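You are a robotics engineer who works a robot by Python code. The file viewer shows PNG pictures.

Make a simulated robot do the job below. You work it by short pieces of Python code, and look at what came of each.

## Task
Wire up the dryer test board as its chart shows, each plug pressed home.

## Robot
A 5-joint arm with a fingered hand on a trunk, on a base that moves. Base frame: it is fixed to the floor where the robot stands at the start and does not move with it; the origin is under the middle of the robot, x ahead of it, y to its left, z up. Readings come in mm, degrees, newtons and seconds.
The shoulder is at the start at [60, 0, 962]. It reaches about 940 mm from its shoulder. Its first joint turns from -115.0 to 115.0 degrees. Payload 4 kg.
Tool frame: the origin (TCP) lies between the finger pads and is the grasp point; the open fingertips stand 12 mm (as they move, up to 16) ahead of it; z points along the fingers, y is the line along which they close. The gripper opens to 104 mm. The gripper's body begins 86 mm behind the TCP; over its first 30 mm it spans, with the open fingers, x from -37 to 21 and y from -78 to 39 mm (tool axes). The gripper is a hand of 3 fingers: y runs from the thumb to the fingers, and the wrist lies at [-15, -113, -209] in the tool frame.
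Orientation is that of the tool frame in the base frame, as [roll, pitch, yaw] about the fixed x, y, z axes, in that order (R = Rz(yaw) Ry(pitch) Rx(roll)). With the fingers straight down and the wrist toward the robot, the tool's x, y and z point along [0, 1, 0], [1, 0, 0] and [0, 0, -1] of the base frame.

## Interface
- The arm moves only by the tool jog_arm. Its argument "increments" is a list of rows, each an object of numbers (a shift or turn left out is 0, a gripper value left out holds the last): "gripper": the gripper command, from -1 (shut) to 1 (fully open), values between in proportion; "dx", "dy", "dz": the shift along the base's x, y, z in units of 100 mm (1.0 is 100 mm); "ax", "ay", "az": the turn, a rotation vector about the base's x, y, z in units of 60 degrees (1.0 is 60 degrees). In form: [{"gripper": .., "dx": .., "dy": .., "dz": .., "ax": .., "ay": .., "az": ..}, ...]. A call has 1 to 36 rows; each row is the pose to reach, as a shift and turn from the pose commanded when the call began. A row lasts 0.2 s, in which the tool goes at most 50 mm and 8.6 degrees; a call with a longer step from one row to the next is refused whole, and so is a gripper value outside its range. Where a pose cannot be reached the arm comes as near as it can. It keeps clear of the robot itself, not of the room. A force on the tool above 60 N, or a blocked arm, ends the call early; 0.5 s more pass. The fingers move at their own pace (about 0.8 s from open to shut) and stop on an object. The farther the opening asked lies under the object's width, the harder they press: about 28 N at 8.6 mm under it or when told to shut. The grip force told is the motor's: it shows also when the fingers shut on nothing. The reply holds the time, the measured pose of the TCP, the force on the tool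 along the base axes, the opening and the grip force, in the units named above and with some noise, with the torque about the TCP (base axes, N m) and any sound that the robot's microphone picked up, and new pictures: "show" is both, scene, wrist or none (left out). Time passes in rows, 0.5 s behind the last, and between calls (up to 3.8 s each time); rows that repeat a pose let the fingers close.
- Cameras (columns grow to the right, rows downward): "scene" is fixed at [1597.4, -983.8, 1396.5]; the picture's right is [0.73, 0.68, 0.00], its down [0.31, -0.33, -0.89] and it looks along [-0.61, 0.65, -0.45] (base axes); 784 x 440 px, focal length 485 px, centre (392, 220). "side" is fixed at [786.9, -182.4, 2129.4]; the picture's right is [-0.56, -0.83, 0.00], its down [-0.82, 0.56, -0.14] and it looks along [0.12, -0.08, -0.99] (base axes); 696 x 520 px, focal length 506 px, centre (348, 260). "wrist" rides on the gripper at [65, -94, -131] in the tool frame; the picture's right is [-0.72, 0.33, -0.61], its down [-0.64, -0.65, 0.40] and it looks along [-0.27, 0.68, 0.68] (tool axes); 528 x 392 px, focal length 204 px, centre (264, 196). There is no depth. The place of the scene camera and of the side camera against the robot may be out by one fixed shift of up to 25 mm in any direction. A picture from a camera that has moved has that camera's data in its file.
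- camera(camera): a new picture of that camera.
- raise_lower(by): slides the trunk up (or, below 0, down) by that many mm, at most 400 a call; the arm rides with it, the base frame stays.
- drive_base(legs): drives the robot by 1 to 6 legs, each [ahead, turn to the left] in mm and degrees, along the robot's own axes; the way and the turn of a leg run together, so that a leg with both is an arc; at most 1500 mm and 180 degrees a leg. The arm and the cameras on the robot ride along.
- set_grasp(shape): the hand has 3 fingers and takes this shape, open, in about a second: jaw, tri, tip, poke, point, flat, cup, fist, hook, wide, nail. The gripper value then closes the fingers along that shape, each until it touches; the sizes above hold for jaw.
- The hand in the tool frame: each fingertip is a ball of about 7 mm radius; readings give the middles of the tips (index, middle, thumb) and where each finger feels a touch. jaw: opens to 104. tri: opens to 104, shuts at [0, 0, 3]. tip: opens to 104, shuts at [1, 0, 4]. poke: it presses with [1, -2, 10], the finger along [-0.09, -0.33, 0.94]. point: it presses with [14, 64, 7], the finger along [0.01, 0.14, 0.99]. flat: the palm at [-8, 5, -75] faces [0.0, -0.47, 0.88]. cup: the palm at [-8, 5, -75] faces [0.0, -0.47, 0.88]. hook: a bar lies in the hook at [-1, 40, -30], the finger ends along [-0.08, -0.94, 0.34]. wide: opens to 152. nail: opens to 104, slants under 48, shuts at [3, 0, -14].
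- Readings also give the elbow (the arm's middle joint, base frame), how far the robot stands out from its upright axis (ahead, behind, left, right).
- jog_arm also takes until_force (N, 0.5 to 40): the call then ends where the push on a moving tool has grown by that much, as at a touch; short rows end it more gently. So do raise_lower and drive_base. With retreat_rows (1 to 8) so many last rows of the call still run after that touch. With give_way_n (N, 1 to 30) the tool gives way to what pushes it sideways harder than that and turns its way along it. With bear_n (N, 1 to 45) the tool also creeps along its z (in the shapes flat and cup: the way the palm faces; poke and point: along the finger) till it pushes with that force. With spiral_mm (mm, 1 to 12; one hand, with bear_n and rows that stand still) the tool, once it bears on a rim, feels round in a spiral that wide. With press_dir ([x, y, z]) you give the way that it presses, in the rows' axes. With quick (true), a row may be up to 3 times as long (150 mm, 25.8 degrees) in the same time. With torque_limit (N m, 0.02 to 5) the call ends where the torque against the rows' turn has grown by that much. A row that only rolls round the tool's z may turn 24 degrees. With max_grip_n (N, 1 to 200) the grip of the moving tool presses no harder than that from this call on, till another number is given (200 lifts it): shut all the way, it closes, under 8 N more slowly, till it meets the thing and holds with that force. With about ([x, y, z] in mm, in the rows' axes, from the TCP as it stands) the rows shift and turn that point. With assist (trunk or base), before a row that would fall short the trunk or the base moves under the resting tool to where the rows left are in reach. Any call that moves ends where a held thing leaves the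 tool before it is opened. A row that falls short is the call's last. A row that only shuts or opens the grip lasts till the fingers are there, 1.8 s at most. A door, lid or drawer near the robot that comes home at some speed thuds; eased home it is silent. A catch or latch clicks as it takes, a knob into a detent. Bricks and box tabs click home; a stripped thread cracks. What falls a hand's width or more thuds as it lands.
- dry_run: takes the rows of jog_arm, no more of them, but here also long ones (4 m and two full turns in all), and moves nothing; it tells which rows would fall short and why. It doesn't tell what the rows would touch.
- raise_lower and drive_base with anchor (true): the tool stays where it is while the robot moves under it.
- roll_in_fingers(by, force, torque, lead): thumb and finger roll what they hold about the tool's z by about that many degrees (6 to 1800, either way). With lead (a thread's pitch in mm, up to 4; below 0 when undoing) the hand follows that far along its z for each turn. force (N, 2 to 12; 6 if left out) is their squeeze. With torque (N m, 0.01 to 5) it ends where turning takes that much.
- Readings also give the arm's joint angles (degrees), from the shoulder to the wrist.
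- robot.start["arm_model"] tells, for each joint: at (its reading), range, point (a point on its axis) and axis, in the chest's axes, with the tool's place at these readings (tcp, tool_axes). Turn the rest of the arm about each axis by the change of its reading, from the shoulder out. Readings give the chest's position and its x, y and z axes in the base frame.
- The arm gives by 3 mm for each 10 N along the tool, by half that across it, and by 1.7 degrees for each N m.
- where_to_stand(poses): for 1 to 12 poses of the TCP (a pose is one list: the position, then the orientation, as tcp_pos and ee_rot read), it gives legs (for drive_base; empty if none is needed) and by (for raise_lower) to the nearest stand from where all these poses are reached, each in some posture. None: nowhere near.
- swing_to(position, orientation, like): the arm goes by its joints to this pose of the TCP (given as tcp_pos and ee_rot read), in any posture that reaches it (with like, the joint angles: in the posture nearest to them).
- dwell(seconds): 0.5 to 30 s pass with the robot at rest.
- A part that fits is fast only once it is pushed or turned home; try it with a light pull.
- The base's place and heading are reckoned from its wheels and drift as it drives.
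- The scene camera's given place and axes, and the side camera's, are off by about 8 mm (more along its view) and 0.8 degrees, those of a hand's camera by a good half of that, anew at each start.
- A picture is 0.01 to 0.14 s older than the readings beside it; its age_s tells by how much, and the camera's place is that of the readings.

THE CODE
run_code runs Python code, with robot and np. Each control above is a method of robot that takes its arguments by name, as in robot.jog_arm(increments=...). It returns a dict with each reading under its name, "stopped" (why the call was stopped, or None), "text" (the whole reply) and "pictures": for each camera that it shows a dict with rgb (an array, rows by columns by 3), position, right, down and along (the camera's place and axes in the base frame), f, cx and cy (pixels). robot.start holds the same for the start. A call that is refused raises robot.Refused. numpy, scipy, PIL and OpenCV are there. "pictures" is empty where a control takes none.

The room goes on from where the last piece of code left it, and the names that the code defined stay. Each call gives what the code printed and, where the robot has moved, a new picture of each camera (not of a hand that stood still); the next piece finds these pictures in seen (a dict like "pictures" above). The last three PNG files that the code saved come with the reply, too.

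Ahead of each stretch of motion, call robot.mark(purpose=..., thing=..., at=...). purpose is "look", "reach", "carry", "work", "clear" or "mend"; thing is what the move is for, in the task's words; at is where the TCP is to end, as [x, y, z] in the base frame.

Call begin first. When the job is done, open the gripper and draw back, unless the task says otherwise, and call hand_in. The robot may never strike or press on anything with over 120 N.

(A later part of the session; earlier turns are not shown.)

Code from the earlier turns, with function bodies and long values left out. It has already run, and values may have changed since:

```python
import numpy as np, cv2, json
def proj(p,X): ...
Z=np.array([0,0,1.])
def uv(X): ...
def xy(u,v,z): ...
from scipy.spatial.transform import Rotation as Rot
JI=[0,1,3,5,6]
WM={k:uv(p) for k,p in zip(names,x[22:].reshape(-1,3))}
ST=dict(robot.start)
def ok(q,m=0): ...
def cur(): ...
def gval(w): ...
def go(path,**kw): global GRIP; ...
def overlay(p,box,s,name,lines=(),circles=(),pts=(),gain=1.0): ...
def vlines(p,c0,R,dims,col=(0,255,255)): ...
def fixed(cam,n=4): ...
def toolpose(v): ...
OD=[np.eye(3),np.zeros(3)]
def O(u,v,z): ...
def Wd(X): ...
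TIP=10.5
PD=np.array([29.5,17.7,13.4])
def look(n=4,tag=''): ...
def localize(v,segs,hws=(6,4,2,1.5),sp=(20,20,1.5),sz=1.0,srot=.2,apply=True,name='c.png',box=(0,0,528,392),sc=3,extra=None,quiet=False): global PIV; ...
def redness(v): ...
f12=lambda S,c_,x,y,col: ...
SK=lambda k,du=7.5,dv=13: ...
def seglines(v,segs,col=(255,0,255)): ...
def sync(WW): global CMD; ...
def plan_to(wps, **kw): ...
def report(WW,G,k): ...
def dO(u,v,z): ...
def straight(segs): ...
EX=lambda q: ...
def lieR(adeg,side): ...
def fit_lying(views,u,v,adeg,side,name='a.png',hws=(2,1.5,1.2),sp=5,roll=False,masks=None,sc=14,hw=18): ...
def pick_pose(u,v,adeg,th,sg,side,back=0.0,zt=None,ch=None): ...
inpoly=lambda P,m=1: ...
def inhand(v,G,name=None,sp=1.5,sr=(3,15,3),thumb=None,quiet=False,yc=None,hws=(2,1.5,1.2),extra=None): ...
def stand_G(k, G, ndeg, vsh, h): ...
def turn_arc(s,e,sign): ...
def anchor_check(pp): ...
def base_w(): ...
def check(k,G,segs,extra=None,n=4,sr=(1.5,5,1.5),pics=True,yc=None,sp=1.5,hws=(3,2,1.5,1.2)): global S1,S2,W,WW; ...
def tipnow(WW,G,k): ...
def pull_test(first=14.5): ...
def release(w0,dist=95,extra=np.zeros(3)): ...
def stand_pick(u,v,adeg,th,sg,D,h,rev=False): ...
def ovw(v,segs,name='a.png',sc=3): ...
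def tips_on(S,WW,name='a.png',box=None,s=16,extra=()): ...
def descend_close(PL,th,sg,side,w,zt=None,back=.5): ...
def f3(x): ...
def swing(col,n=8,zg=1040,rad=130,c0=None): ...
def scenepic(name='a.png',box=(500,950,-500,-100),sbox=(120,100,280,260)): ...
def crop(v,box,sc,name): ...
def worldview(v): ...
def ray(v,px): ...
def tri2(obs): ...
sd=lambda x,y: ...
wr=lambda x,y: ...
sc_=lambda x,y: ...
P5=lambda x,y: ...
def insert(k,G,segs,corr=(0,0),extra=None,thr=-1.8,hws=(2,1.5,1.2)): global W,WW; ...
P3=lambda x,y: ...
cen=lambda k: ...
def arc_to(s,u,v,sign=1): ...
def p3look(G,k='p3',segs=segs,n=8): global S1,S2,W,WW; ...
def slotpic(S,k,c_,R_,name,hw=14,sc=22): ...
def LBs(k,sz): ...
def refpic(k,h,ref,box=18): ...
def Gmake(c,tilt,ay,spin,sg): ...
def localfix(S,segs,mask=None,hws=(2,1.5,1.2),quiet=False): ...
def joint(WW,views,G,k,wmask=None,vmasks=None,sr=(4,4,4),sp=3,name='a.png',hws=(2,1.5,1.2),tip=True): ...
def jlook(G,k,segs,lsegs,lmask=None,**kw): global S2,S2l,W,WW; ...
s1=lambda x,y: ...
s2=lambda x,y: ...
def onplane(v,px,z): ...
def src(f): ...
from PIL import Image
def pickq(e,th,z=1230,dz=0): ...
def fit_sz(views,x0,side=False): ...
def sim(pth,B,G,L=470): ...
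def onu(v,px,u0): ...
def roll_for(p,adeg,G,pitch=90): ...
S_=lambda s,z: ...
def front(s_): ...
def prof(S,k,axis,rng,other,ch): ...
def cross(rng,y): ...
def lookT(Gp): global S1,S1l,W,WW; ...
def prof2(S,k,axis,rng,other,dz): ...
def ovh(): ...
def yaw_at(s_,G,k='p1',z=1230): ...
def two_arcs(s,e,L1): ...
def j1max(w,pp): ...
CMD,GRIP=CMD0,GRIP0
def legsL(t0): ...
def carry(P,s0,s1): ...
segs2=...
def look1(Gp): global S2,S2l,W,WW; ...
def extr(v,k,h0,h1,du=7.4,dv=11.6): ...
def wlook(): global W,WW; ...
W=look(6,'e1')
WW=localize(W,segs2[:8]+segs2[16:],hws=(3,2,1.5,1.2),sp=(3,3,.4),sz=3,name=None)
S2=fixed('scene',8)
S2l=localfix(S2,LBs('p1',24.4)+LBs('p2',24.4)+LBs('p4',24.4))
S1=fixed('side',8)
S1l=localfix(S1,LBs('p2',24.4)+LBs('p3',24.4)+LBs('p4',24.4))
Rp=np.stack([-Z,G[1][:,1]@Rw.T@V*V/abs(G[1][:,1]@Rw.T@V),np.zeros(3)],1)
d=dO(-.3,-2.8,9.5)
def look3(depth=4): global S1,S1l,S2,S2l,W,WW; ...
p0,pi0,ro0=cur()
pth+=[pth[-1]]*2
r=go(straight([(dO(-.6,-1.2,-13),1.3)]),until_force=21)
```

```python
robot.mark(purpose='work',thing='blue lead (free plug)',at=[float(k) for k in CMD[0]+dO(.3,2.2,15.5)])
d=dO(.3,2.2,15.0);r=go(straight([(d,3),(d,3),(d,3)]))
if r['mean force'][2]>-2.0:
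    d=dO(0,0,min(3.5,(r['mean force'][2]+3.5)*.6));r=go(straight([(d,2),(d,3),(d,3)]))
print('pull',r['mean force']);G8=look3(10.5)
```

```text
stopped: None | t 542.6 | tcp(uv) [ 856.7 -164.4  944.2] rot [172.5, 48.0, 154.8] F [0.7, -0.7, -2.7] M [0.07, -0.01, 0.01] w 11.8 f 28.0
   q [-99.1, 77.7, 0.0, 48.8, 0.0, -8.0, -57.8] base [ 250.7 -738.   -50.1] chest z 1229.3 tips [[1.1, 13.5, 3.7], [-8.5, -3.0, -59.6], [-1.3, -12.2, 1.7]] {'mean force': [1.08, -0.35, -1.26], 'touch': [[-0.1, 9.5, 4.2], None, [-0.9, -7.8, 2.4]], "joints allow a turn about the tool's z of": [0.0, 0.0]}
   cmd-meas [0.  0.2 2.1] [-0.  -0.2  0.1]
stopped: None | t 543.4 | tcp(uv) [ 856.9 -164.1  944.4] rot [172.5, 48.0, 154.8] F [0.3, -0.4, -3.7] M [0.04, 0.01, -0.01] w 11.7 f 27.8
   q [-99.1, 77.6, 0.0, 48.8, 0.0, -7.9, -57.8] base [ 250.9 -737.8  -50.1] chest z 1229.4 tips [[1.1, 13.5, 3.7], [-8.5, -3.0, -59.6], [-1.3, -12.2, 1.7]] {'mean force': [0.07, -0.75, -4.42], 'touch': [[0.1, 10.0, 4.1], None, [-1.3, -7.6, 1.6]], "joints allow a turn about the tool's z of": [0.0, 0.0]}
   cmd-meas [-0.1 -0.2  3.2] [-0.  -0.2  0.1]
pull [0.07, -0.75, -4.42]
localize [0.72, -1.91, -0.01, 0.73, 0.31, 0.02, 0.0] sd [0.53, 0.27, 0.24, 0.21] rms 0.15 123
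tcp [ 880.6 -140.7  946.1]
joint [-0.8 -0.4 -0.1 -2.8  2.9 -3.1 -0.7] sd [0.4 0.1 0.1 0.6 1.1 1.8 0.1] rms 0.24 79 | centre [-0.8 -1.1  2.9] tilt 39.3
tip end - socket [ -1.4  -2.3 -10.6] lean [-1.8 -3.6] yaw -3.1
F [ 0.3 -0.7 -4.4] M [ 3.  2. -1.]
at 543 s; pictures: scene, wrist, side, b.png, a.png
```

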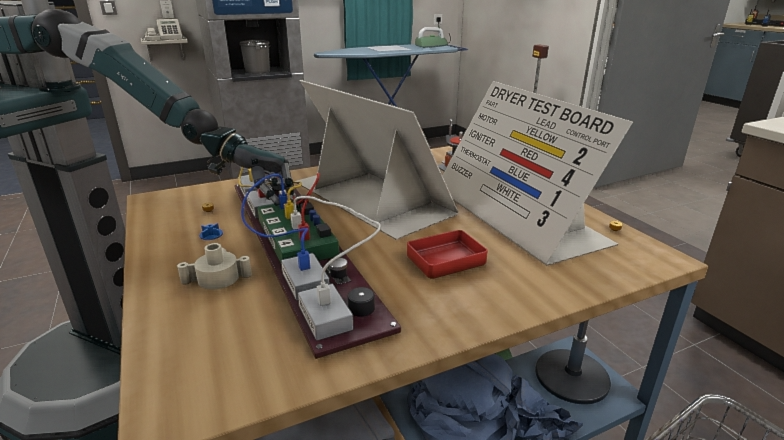

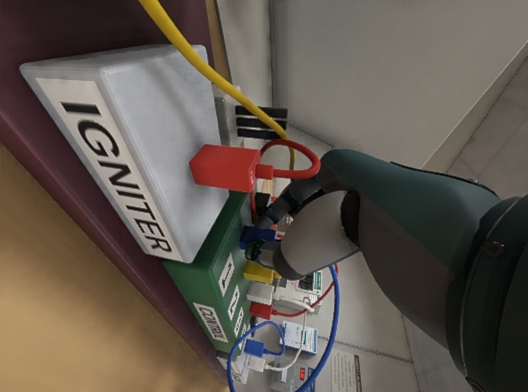

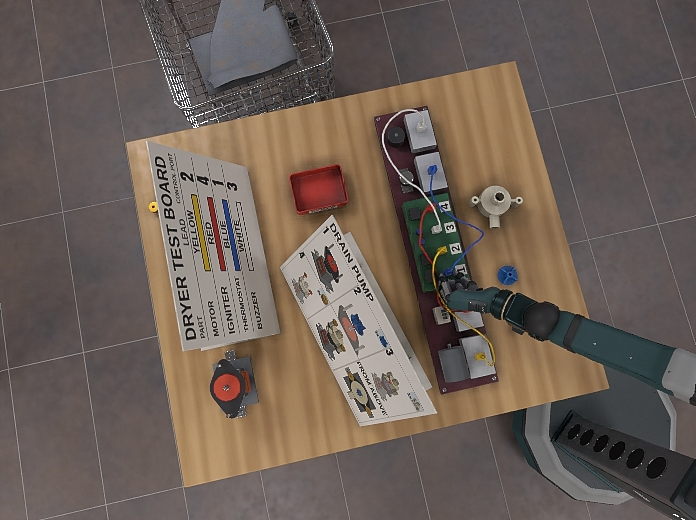

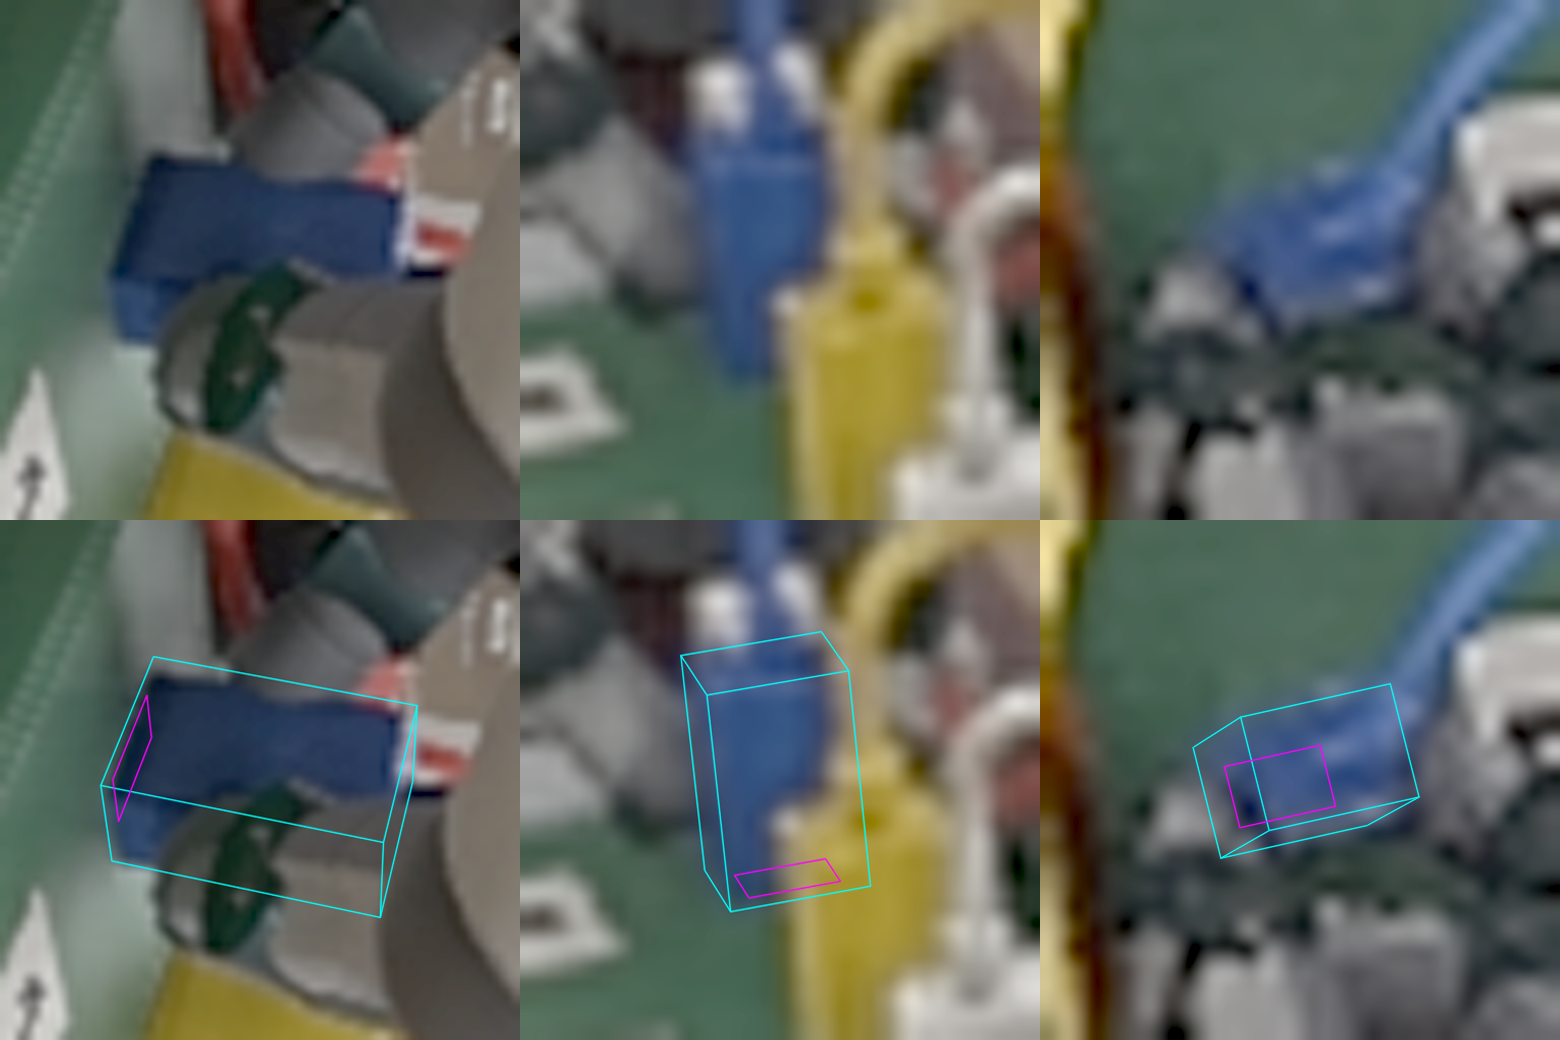

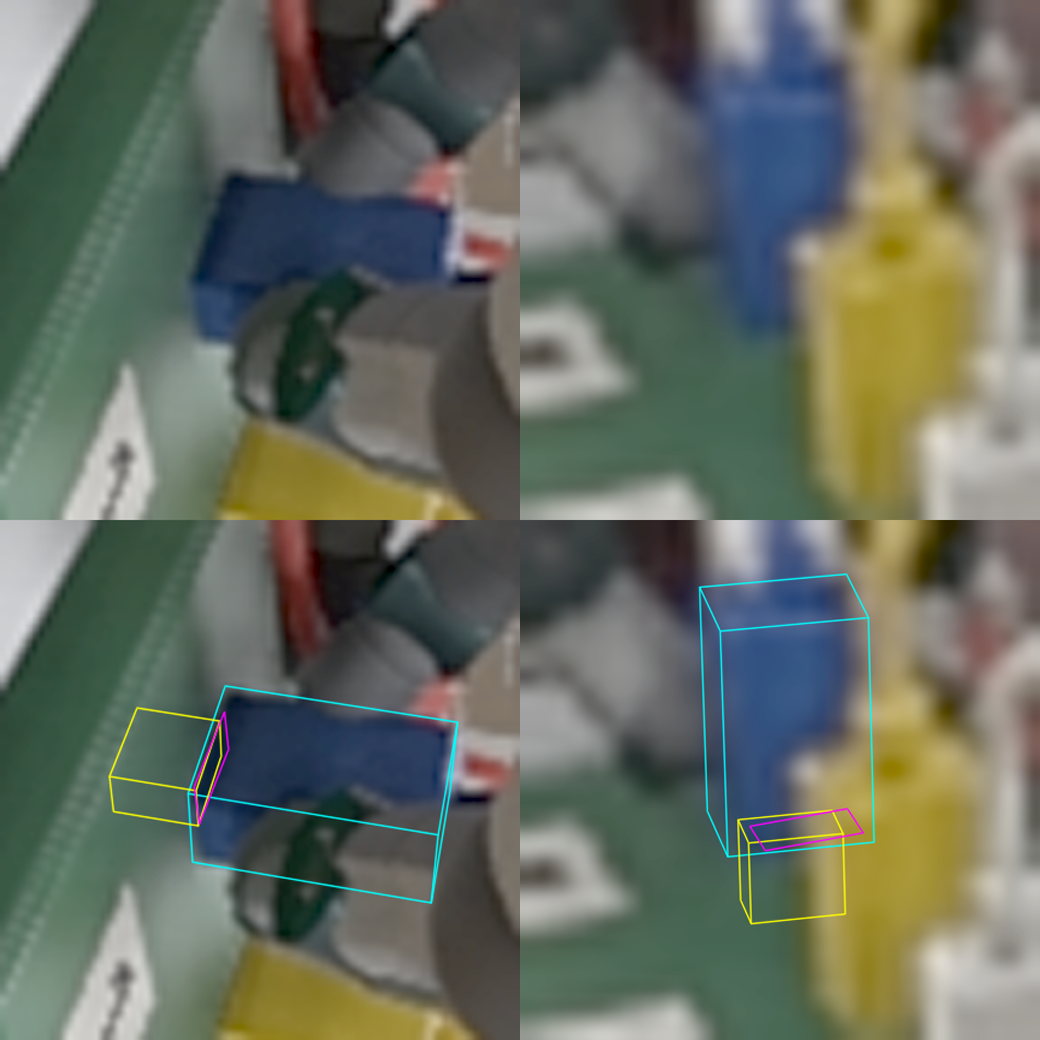

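```python
zt=CMD[1][:,2];d=dO(0,0,-2.6)
rel=straight([(d,3,gval(17)),(d,3,gval(27)),(d,3,gval(30)),(d-18*zt+5*Z,10)])
CMD0,GRIP0=CMD,GRIP;CMD=(rel[-1][0],rel[-1][1]);GRIP=rel[-1][2]
p0,pi0,ro0=cur();fin=O(745,-340,1160)
rest=plan_to([(O(845,-158,1012),pi0+3,ro0),(O(812,-220,1090),pi0+9,ro0,gval(50)),(fin,pi0+15,ro0,1.0)],v=28,w=6)
CMD,GRIP=CMD0,GRIP0
for p,R,g,q in (rel+rest)[3::2]+rest[-1:]: print(Wd(p).round(),'cam',Wd(p+R@np.array([65,-94,-131.])).round(),q[JI].round(),round(g,2),ok(q))
if all(ok(k[3]) for k in rel+rest):
    robot.mark(purpose='clear',thing='blue lead',at=[float(k) for k in fin])
    r=go(rel+rest)
    S2=fixed('scene',8);crop(S2,(215,145,405,360),6,'a.png');S1=fixed('side',8);crop(S1,(360,90,560,410),4,'b.png');W=look(6,'fin');crop(W,(0,0,330,392),4,'c.png')
```

```text
[ 876. -141.  952.] cam [ 738. -243.  982.] [-99.  76.  51.  -9. -58.] -0.62 True
[ 867. -142.  963.] cam [ 730. -245.  993.] [-100.   73.   55.  -10.  -58.] -1.0 True
[ 851. -152.  998.] cam [ 716. -255. 1034.] [-100.   66.   63.   -8.  -58.] -1.0 True
[ 833. -175. 1042.] cam [ 699. -276. 1086.] [-100.   56.   72.   -5.  -58.] -0.8 True
[ 818. -208. 1080.] cam [ 684. -306. 1133.] [-99.  47.  81.  -1. -58.] -0.2 True
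[ 798. -246. 1111.] cam [ 665. -340. 1171.] [-99.  39.  89.   1. -58.] 0.25 True
[ 775. -286. 1137.] cam [ 642. -376. 1203.] [-98.  30.  98.   3. -58.] 0.62 True
[ 751. -329. 1156.] cam [ 618. -415. 1228.] [-97.  22. 106.   5. -58.] 0.93 True
[ 745. -340. 1160.] cam [ 612. -425. 1232.] [-96.  20. 108.   5. -58.] 1.0 True
stopped: stopped in row 8: the held thing left the tool; the commanded pose is now the measured one | t 546.0 | tcp(uv) [ 842.9 -164.7  966.1] rot [172.6, 48.0, 155.5] F [0.2, -0.6, 0.6] M [-0.03, -0.01, 0.0] w 4.2 f 0.0
   q [-99.8, 72.0, 0.0, 56.5, 0.0, -10.1, -57.8] base [ 251.6 -736.   -50.1] chest z 1230.9 tips [[1.1, 10.5, 3.9], [-8.9, -3.8, -46.8], [0.0, -8.1, 3.2]] {"joints allow a turn about the tool's z of": [0.0, 0.0], 'stopped in row 8': 'the held thing left the tool; the commanded pose is now the measured one'}
   cmd-meas [-121.6 -198.9  193. ] [-11.1   9.9  -3.3]
at 546 s; pictures: scene, wrist, side, a.png, b.png, c.png
```

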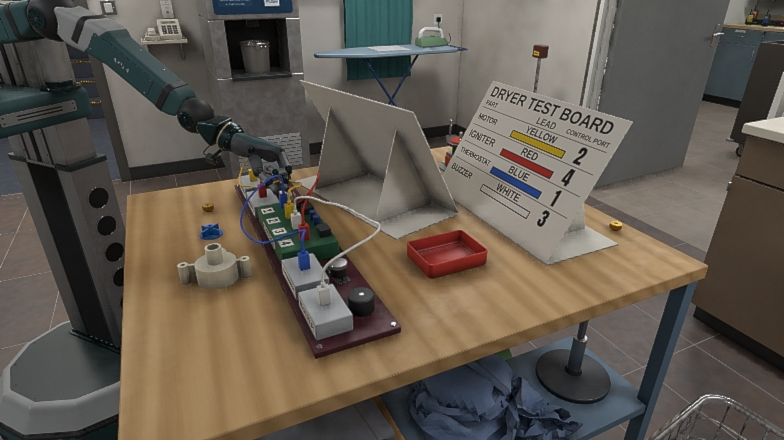

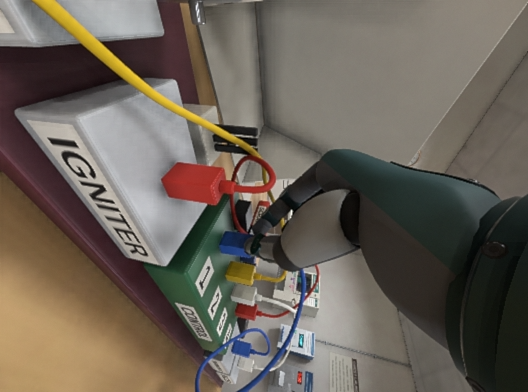

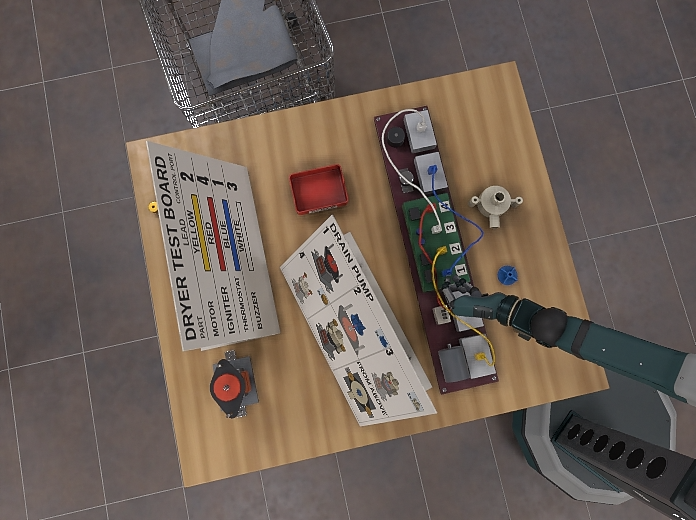

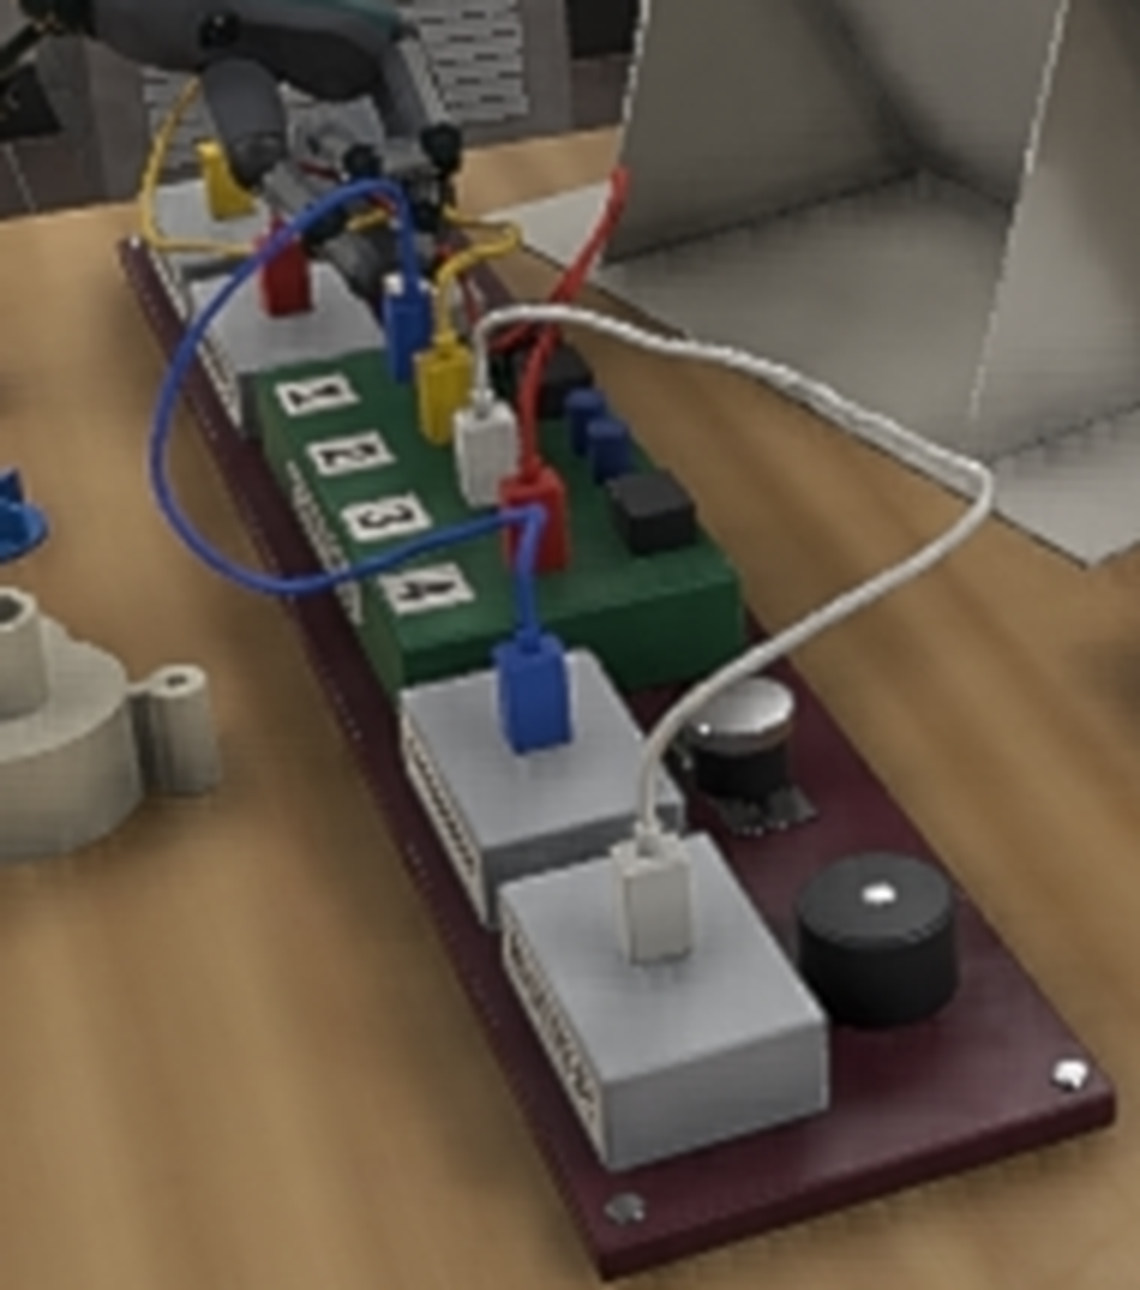

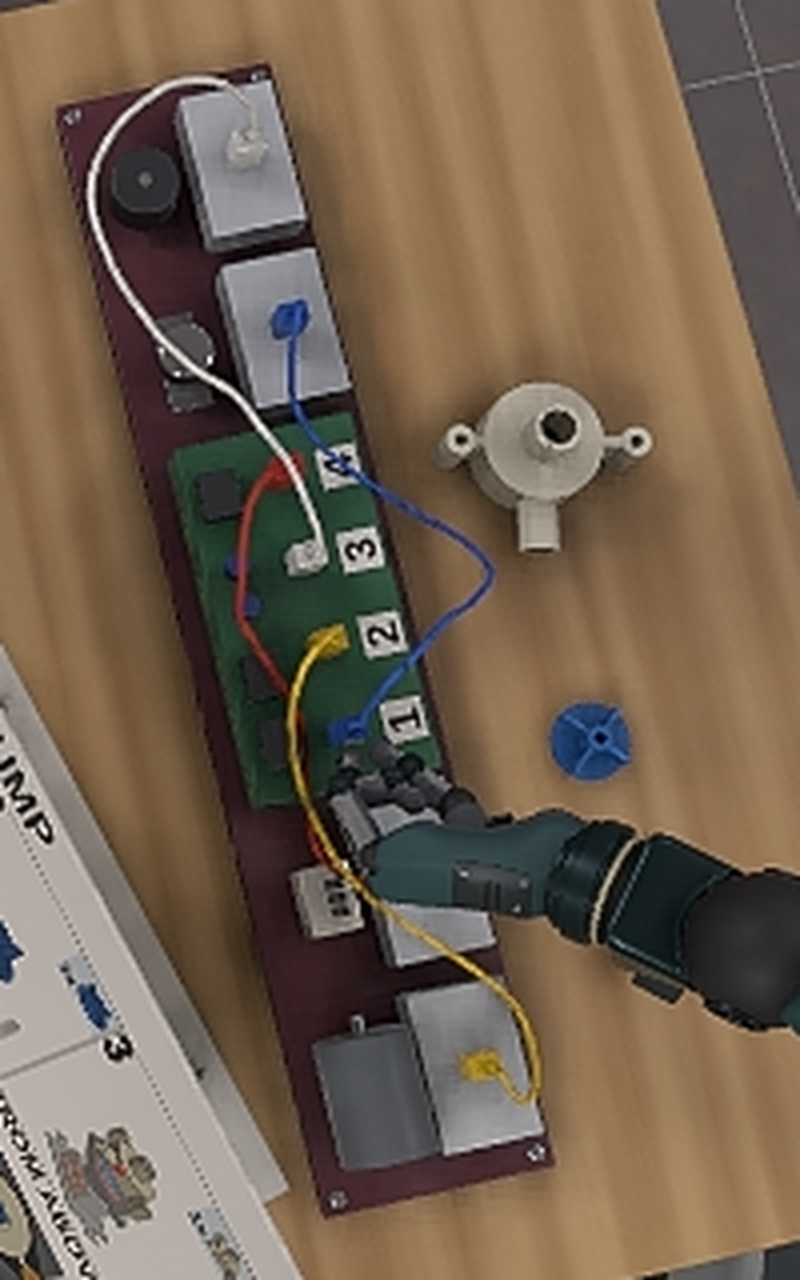

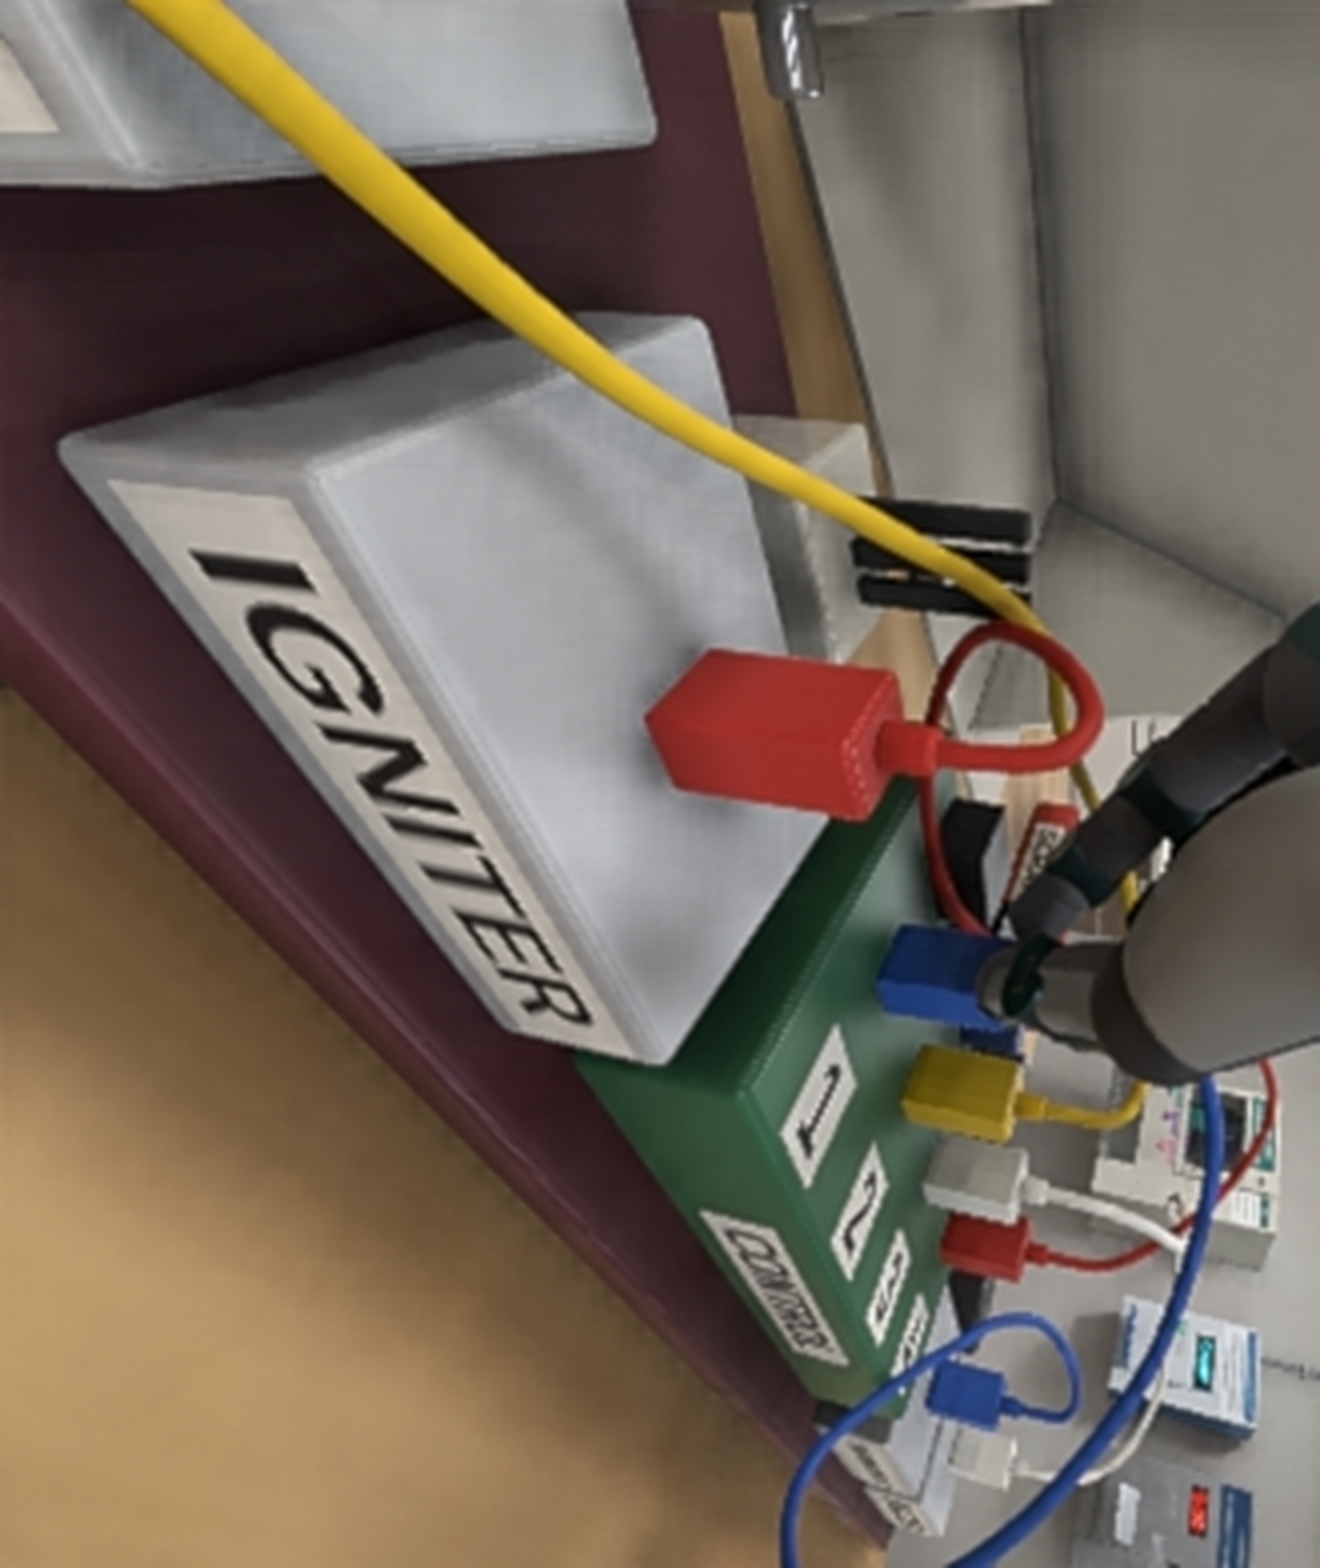

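```python
W=look(10,'fin');WW=localize(W,segs2[:8]+segs2[16:],hws=(4,3,2,1.5,1.2),sp=(3,3,.4),sz=3,name=None);print(uv(toolpose(WW)[0]),r['text'])
L=[]
for k in ('p1','p2','p3','p4','thermo','ign'):
    L+=vlines(WW,xy(WM[k][0],WM[k][1],WM[k][2]+PD[0]/2),Rp,PD)
a=overlay(WW,(200,215,290,365),7,None,gain=1.6);b=overlay(WW,(200,215,290,365),7,None,L,gain=1.6);Image.fromarray(np.hstack([a,b])).save('a.png')
a=overlay(WW,(208,222,268,292),13,None,gain=1.7);b=overlay(WW,(208,222,268,292),13,None,L,gain=1.7);Image.fromarray(np.hstack([a,b])).save('b.png')
```

```text
localize [1.42, -0.28, -0.05, -0.29, 0.25, -0.06, 0.01] sd [0.5, 0.31, 0.23, 0.3] rms 0.14 116
[ 865.2 -141.9  967.5] time: 546.0
tcp_pos: [725.5, -459.6, 966.1]
ee_rot: [172.6, 48.0, 155.5]
wrist_force: [0.2, -0.6, 0.6]
moment: [-0.03, -0.01, 0.0]
grip_width: 4.2
finger_force: 0.0
shape: tip
fingertips: [[1.1, 10.5, 3.9], [-8.9, -3.8, -46.8], [0.0, -8.1, 3.2]]
joint angles: [-99.8, 72.0, 0.0, 56.5, 0.0, -10.1, -57.8]
elbow: [278.5, -677.7, 1298.2]
joints allow a turn about the tool's z of: [0.0, 0.0]
trunk travel left (down, up): [-743.0, 247.0]
robot x, y, heading: [-35.1, -776.7, -71.3]
stands out: [286.0, 286.0, 842.0, 326.0]
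chest position: [-32.9, -777.1, 1230.9]
chest axes: [[0.3194, -0.9476, 0.0001], [0.9476, 0.3194, -0.0019], [0.0017, 0.0007, 1.0]]
stopped in row 8: the held thing left the tool; the commanded pose is now the measured one
at 546 s; pictures: a.png, b.png
```

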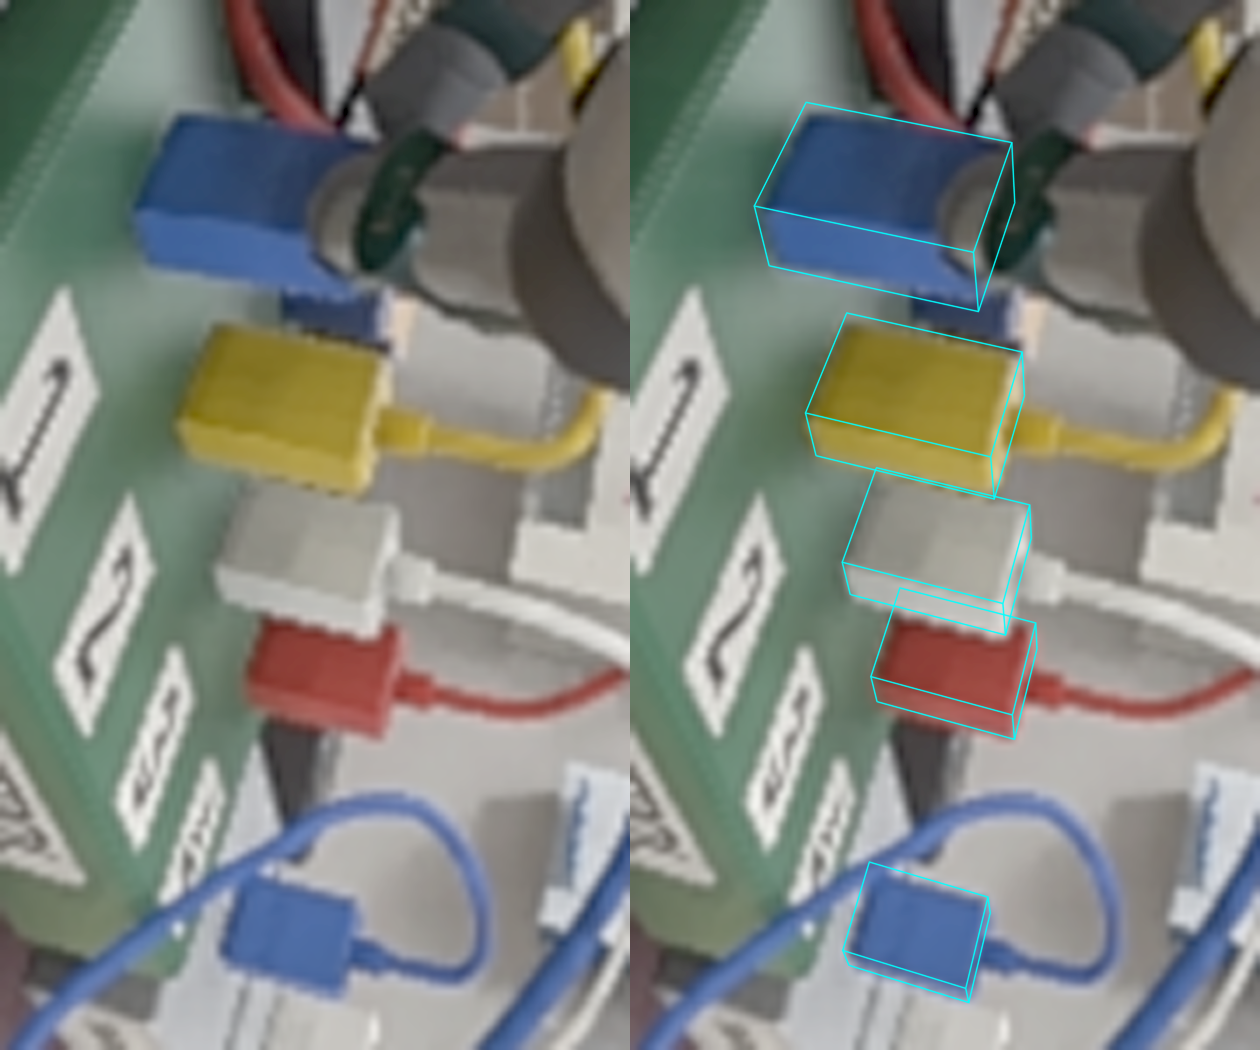

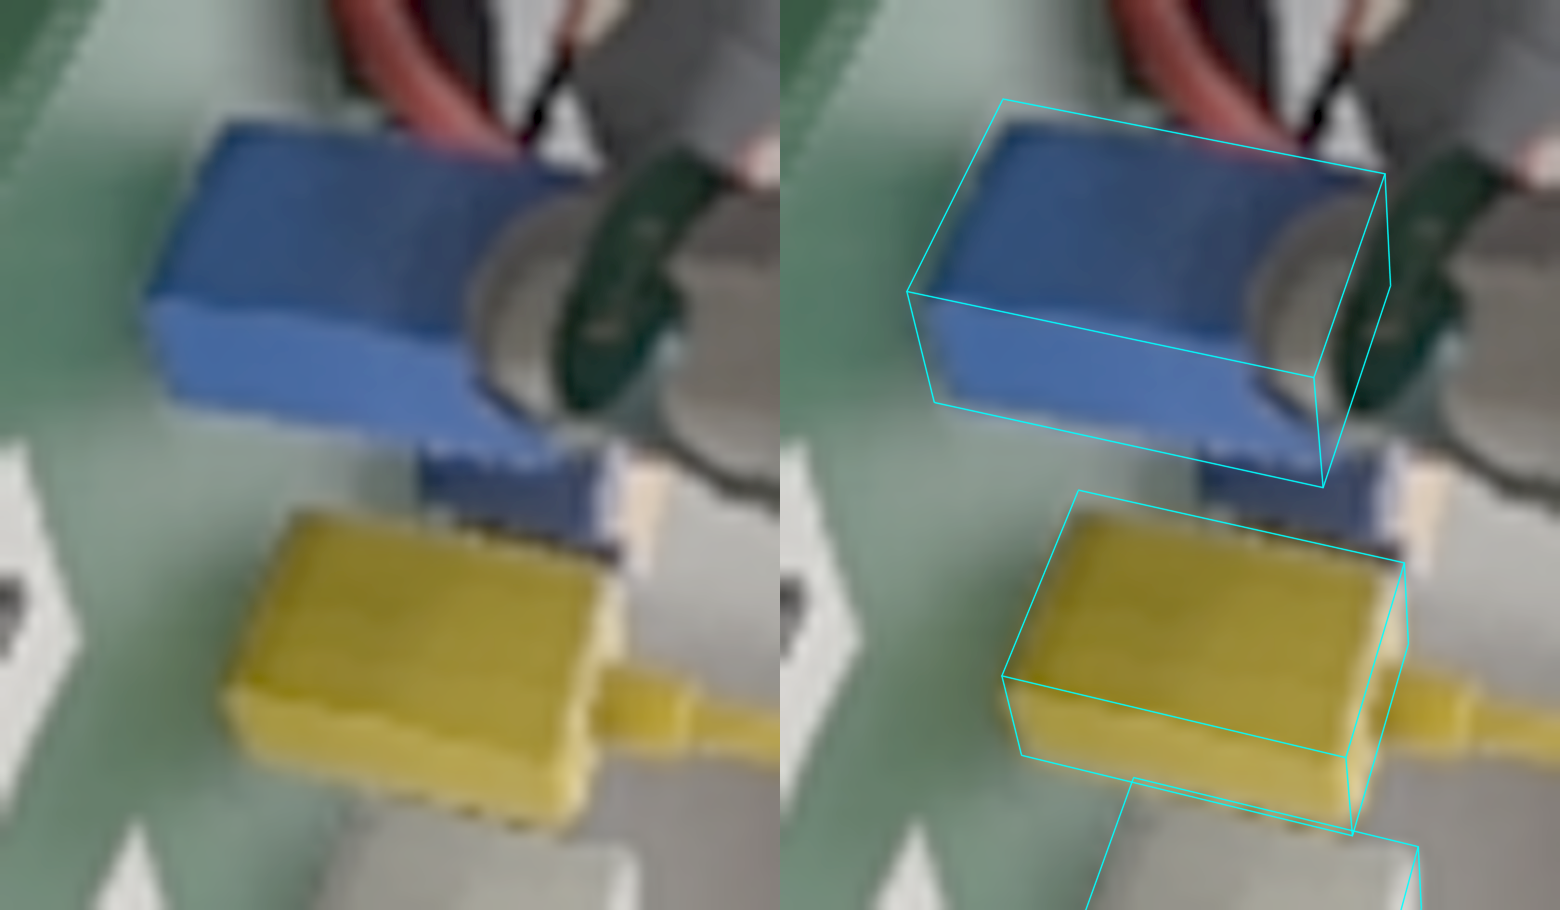

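```python
GRIP=gval(4);p0,pi0,ro0=cur();fin=O(745,-340,1160)
rest=plan_to([(O(845,-158,1012),pi0+3,ro0,gval(14)),(O(812,-220,1090),pi0+9,ro0,gval(50)),(fin,pi0+15,ro0,1.0)],v=28,w=6)
print([round(k[2],2) for k in rest],all(ok(k[3]) for k in rest))
robot.mark(purpose='clear',thing='blue lead',at=[float(k) for k in fin])
r=go(rest)
S2=fixed('scene',8);crop(S2,(215,145,405,360),6,'a.png');S1=fixed('side',8);W=look(6,'fin');crop(W,(0,0,400,392),4,'c.png')
a=np.array(Image.fromarray(robot.start['pictures']['side']['rgb']));Image.fromarray(np.hstack([a,S1['rgb']])).resize((2088,780),Image.LANCZOS).save('b.png')
```

```text
[-0.88, -0.79, -0.66, -0.51, -0.33, -0.14, 0.04, 0.22, 0.4, 0.57, 0.75, 0.92, 1.0] True
stopped: None | t 549.3 | tcp(uv) [ 721.4 -365.9 1160.4] rot [-172.5, 38.0, 162.4] F [0.2, -0.3, 0.3] M [-0.01, -0.02, -0.05] w 100.1 f 0.1
   q [-96.2, 19.7, 0.0, 108.8, 0.0, 4.7, -57.9] base [ 251.9 -737.6  -50.1] chest z 1228.8 tips [[0.3, 54.3, 4.3], [-8.9, -3.8, -46.8], [-0.4, -58.7, 2.7]] {"joints allow a turn about the tool's z of": [0.0, 0.0]}
   cmd-meas [ 1.1  2.1 -1.3] [-0.2  0.1 -0.2]
at 549 s; pictures: scene, wrist, side, a.png, c.png
```

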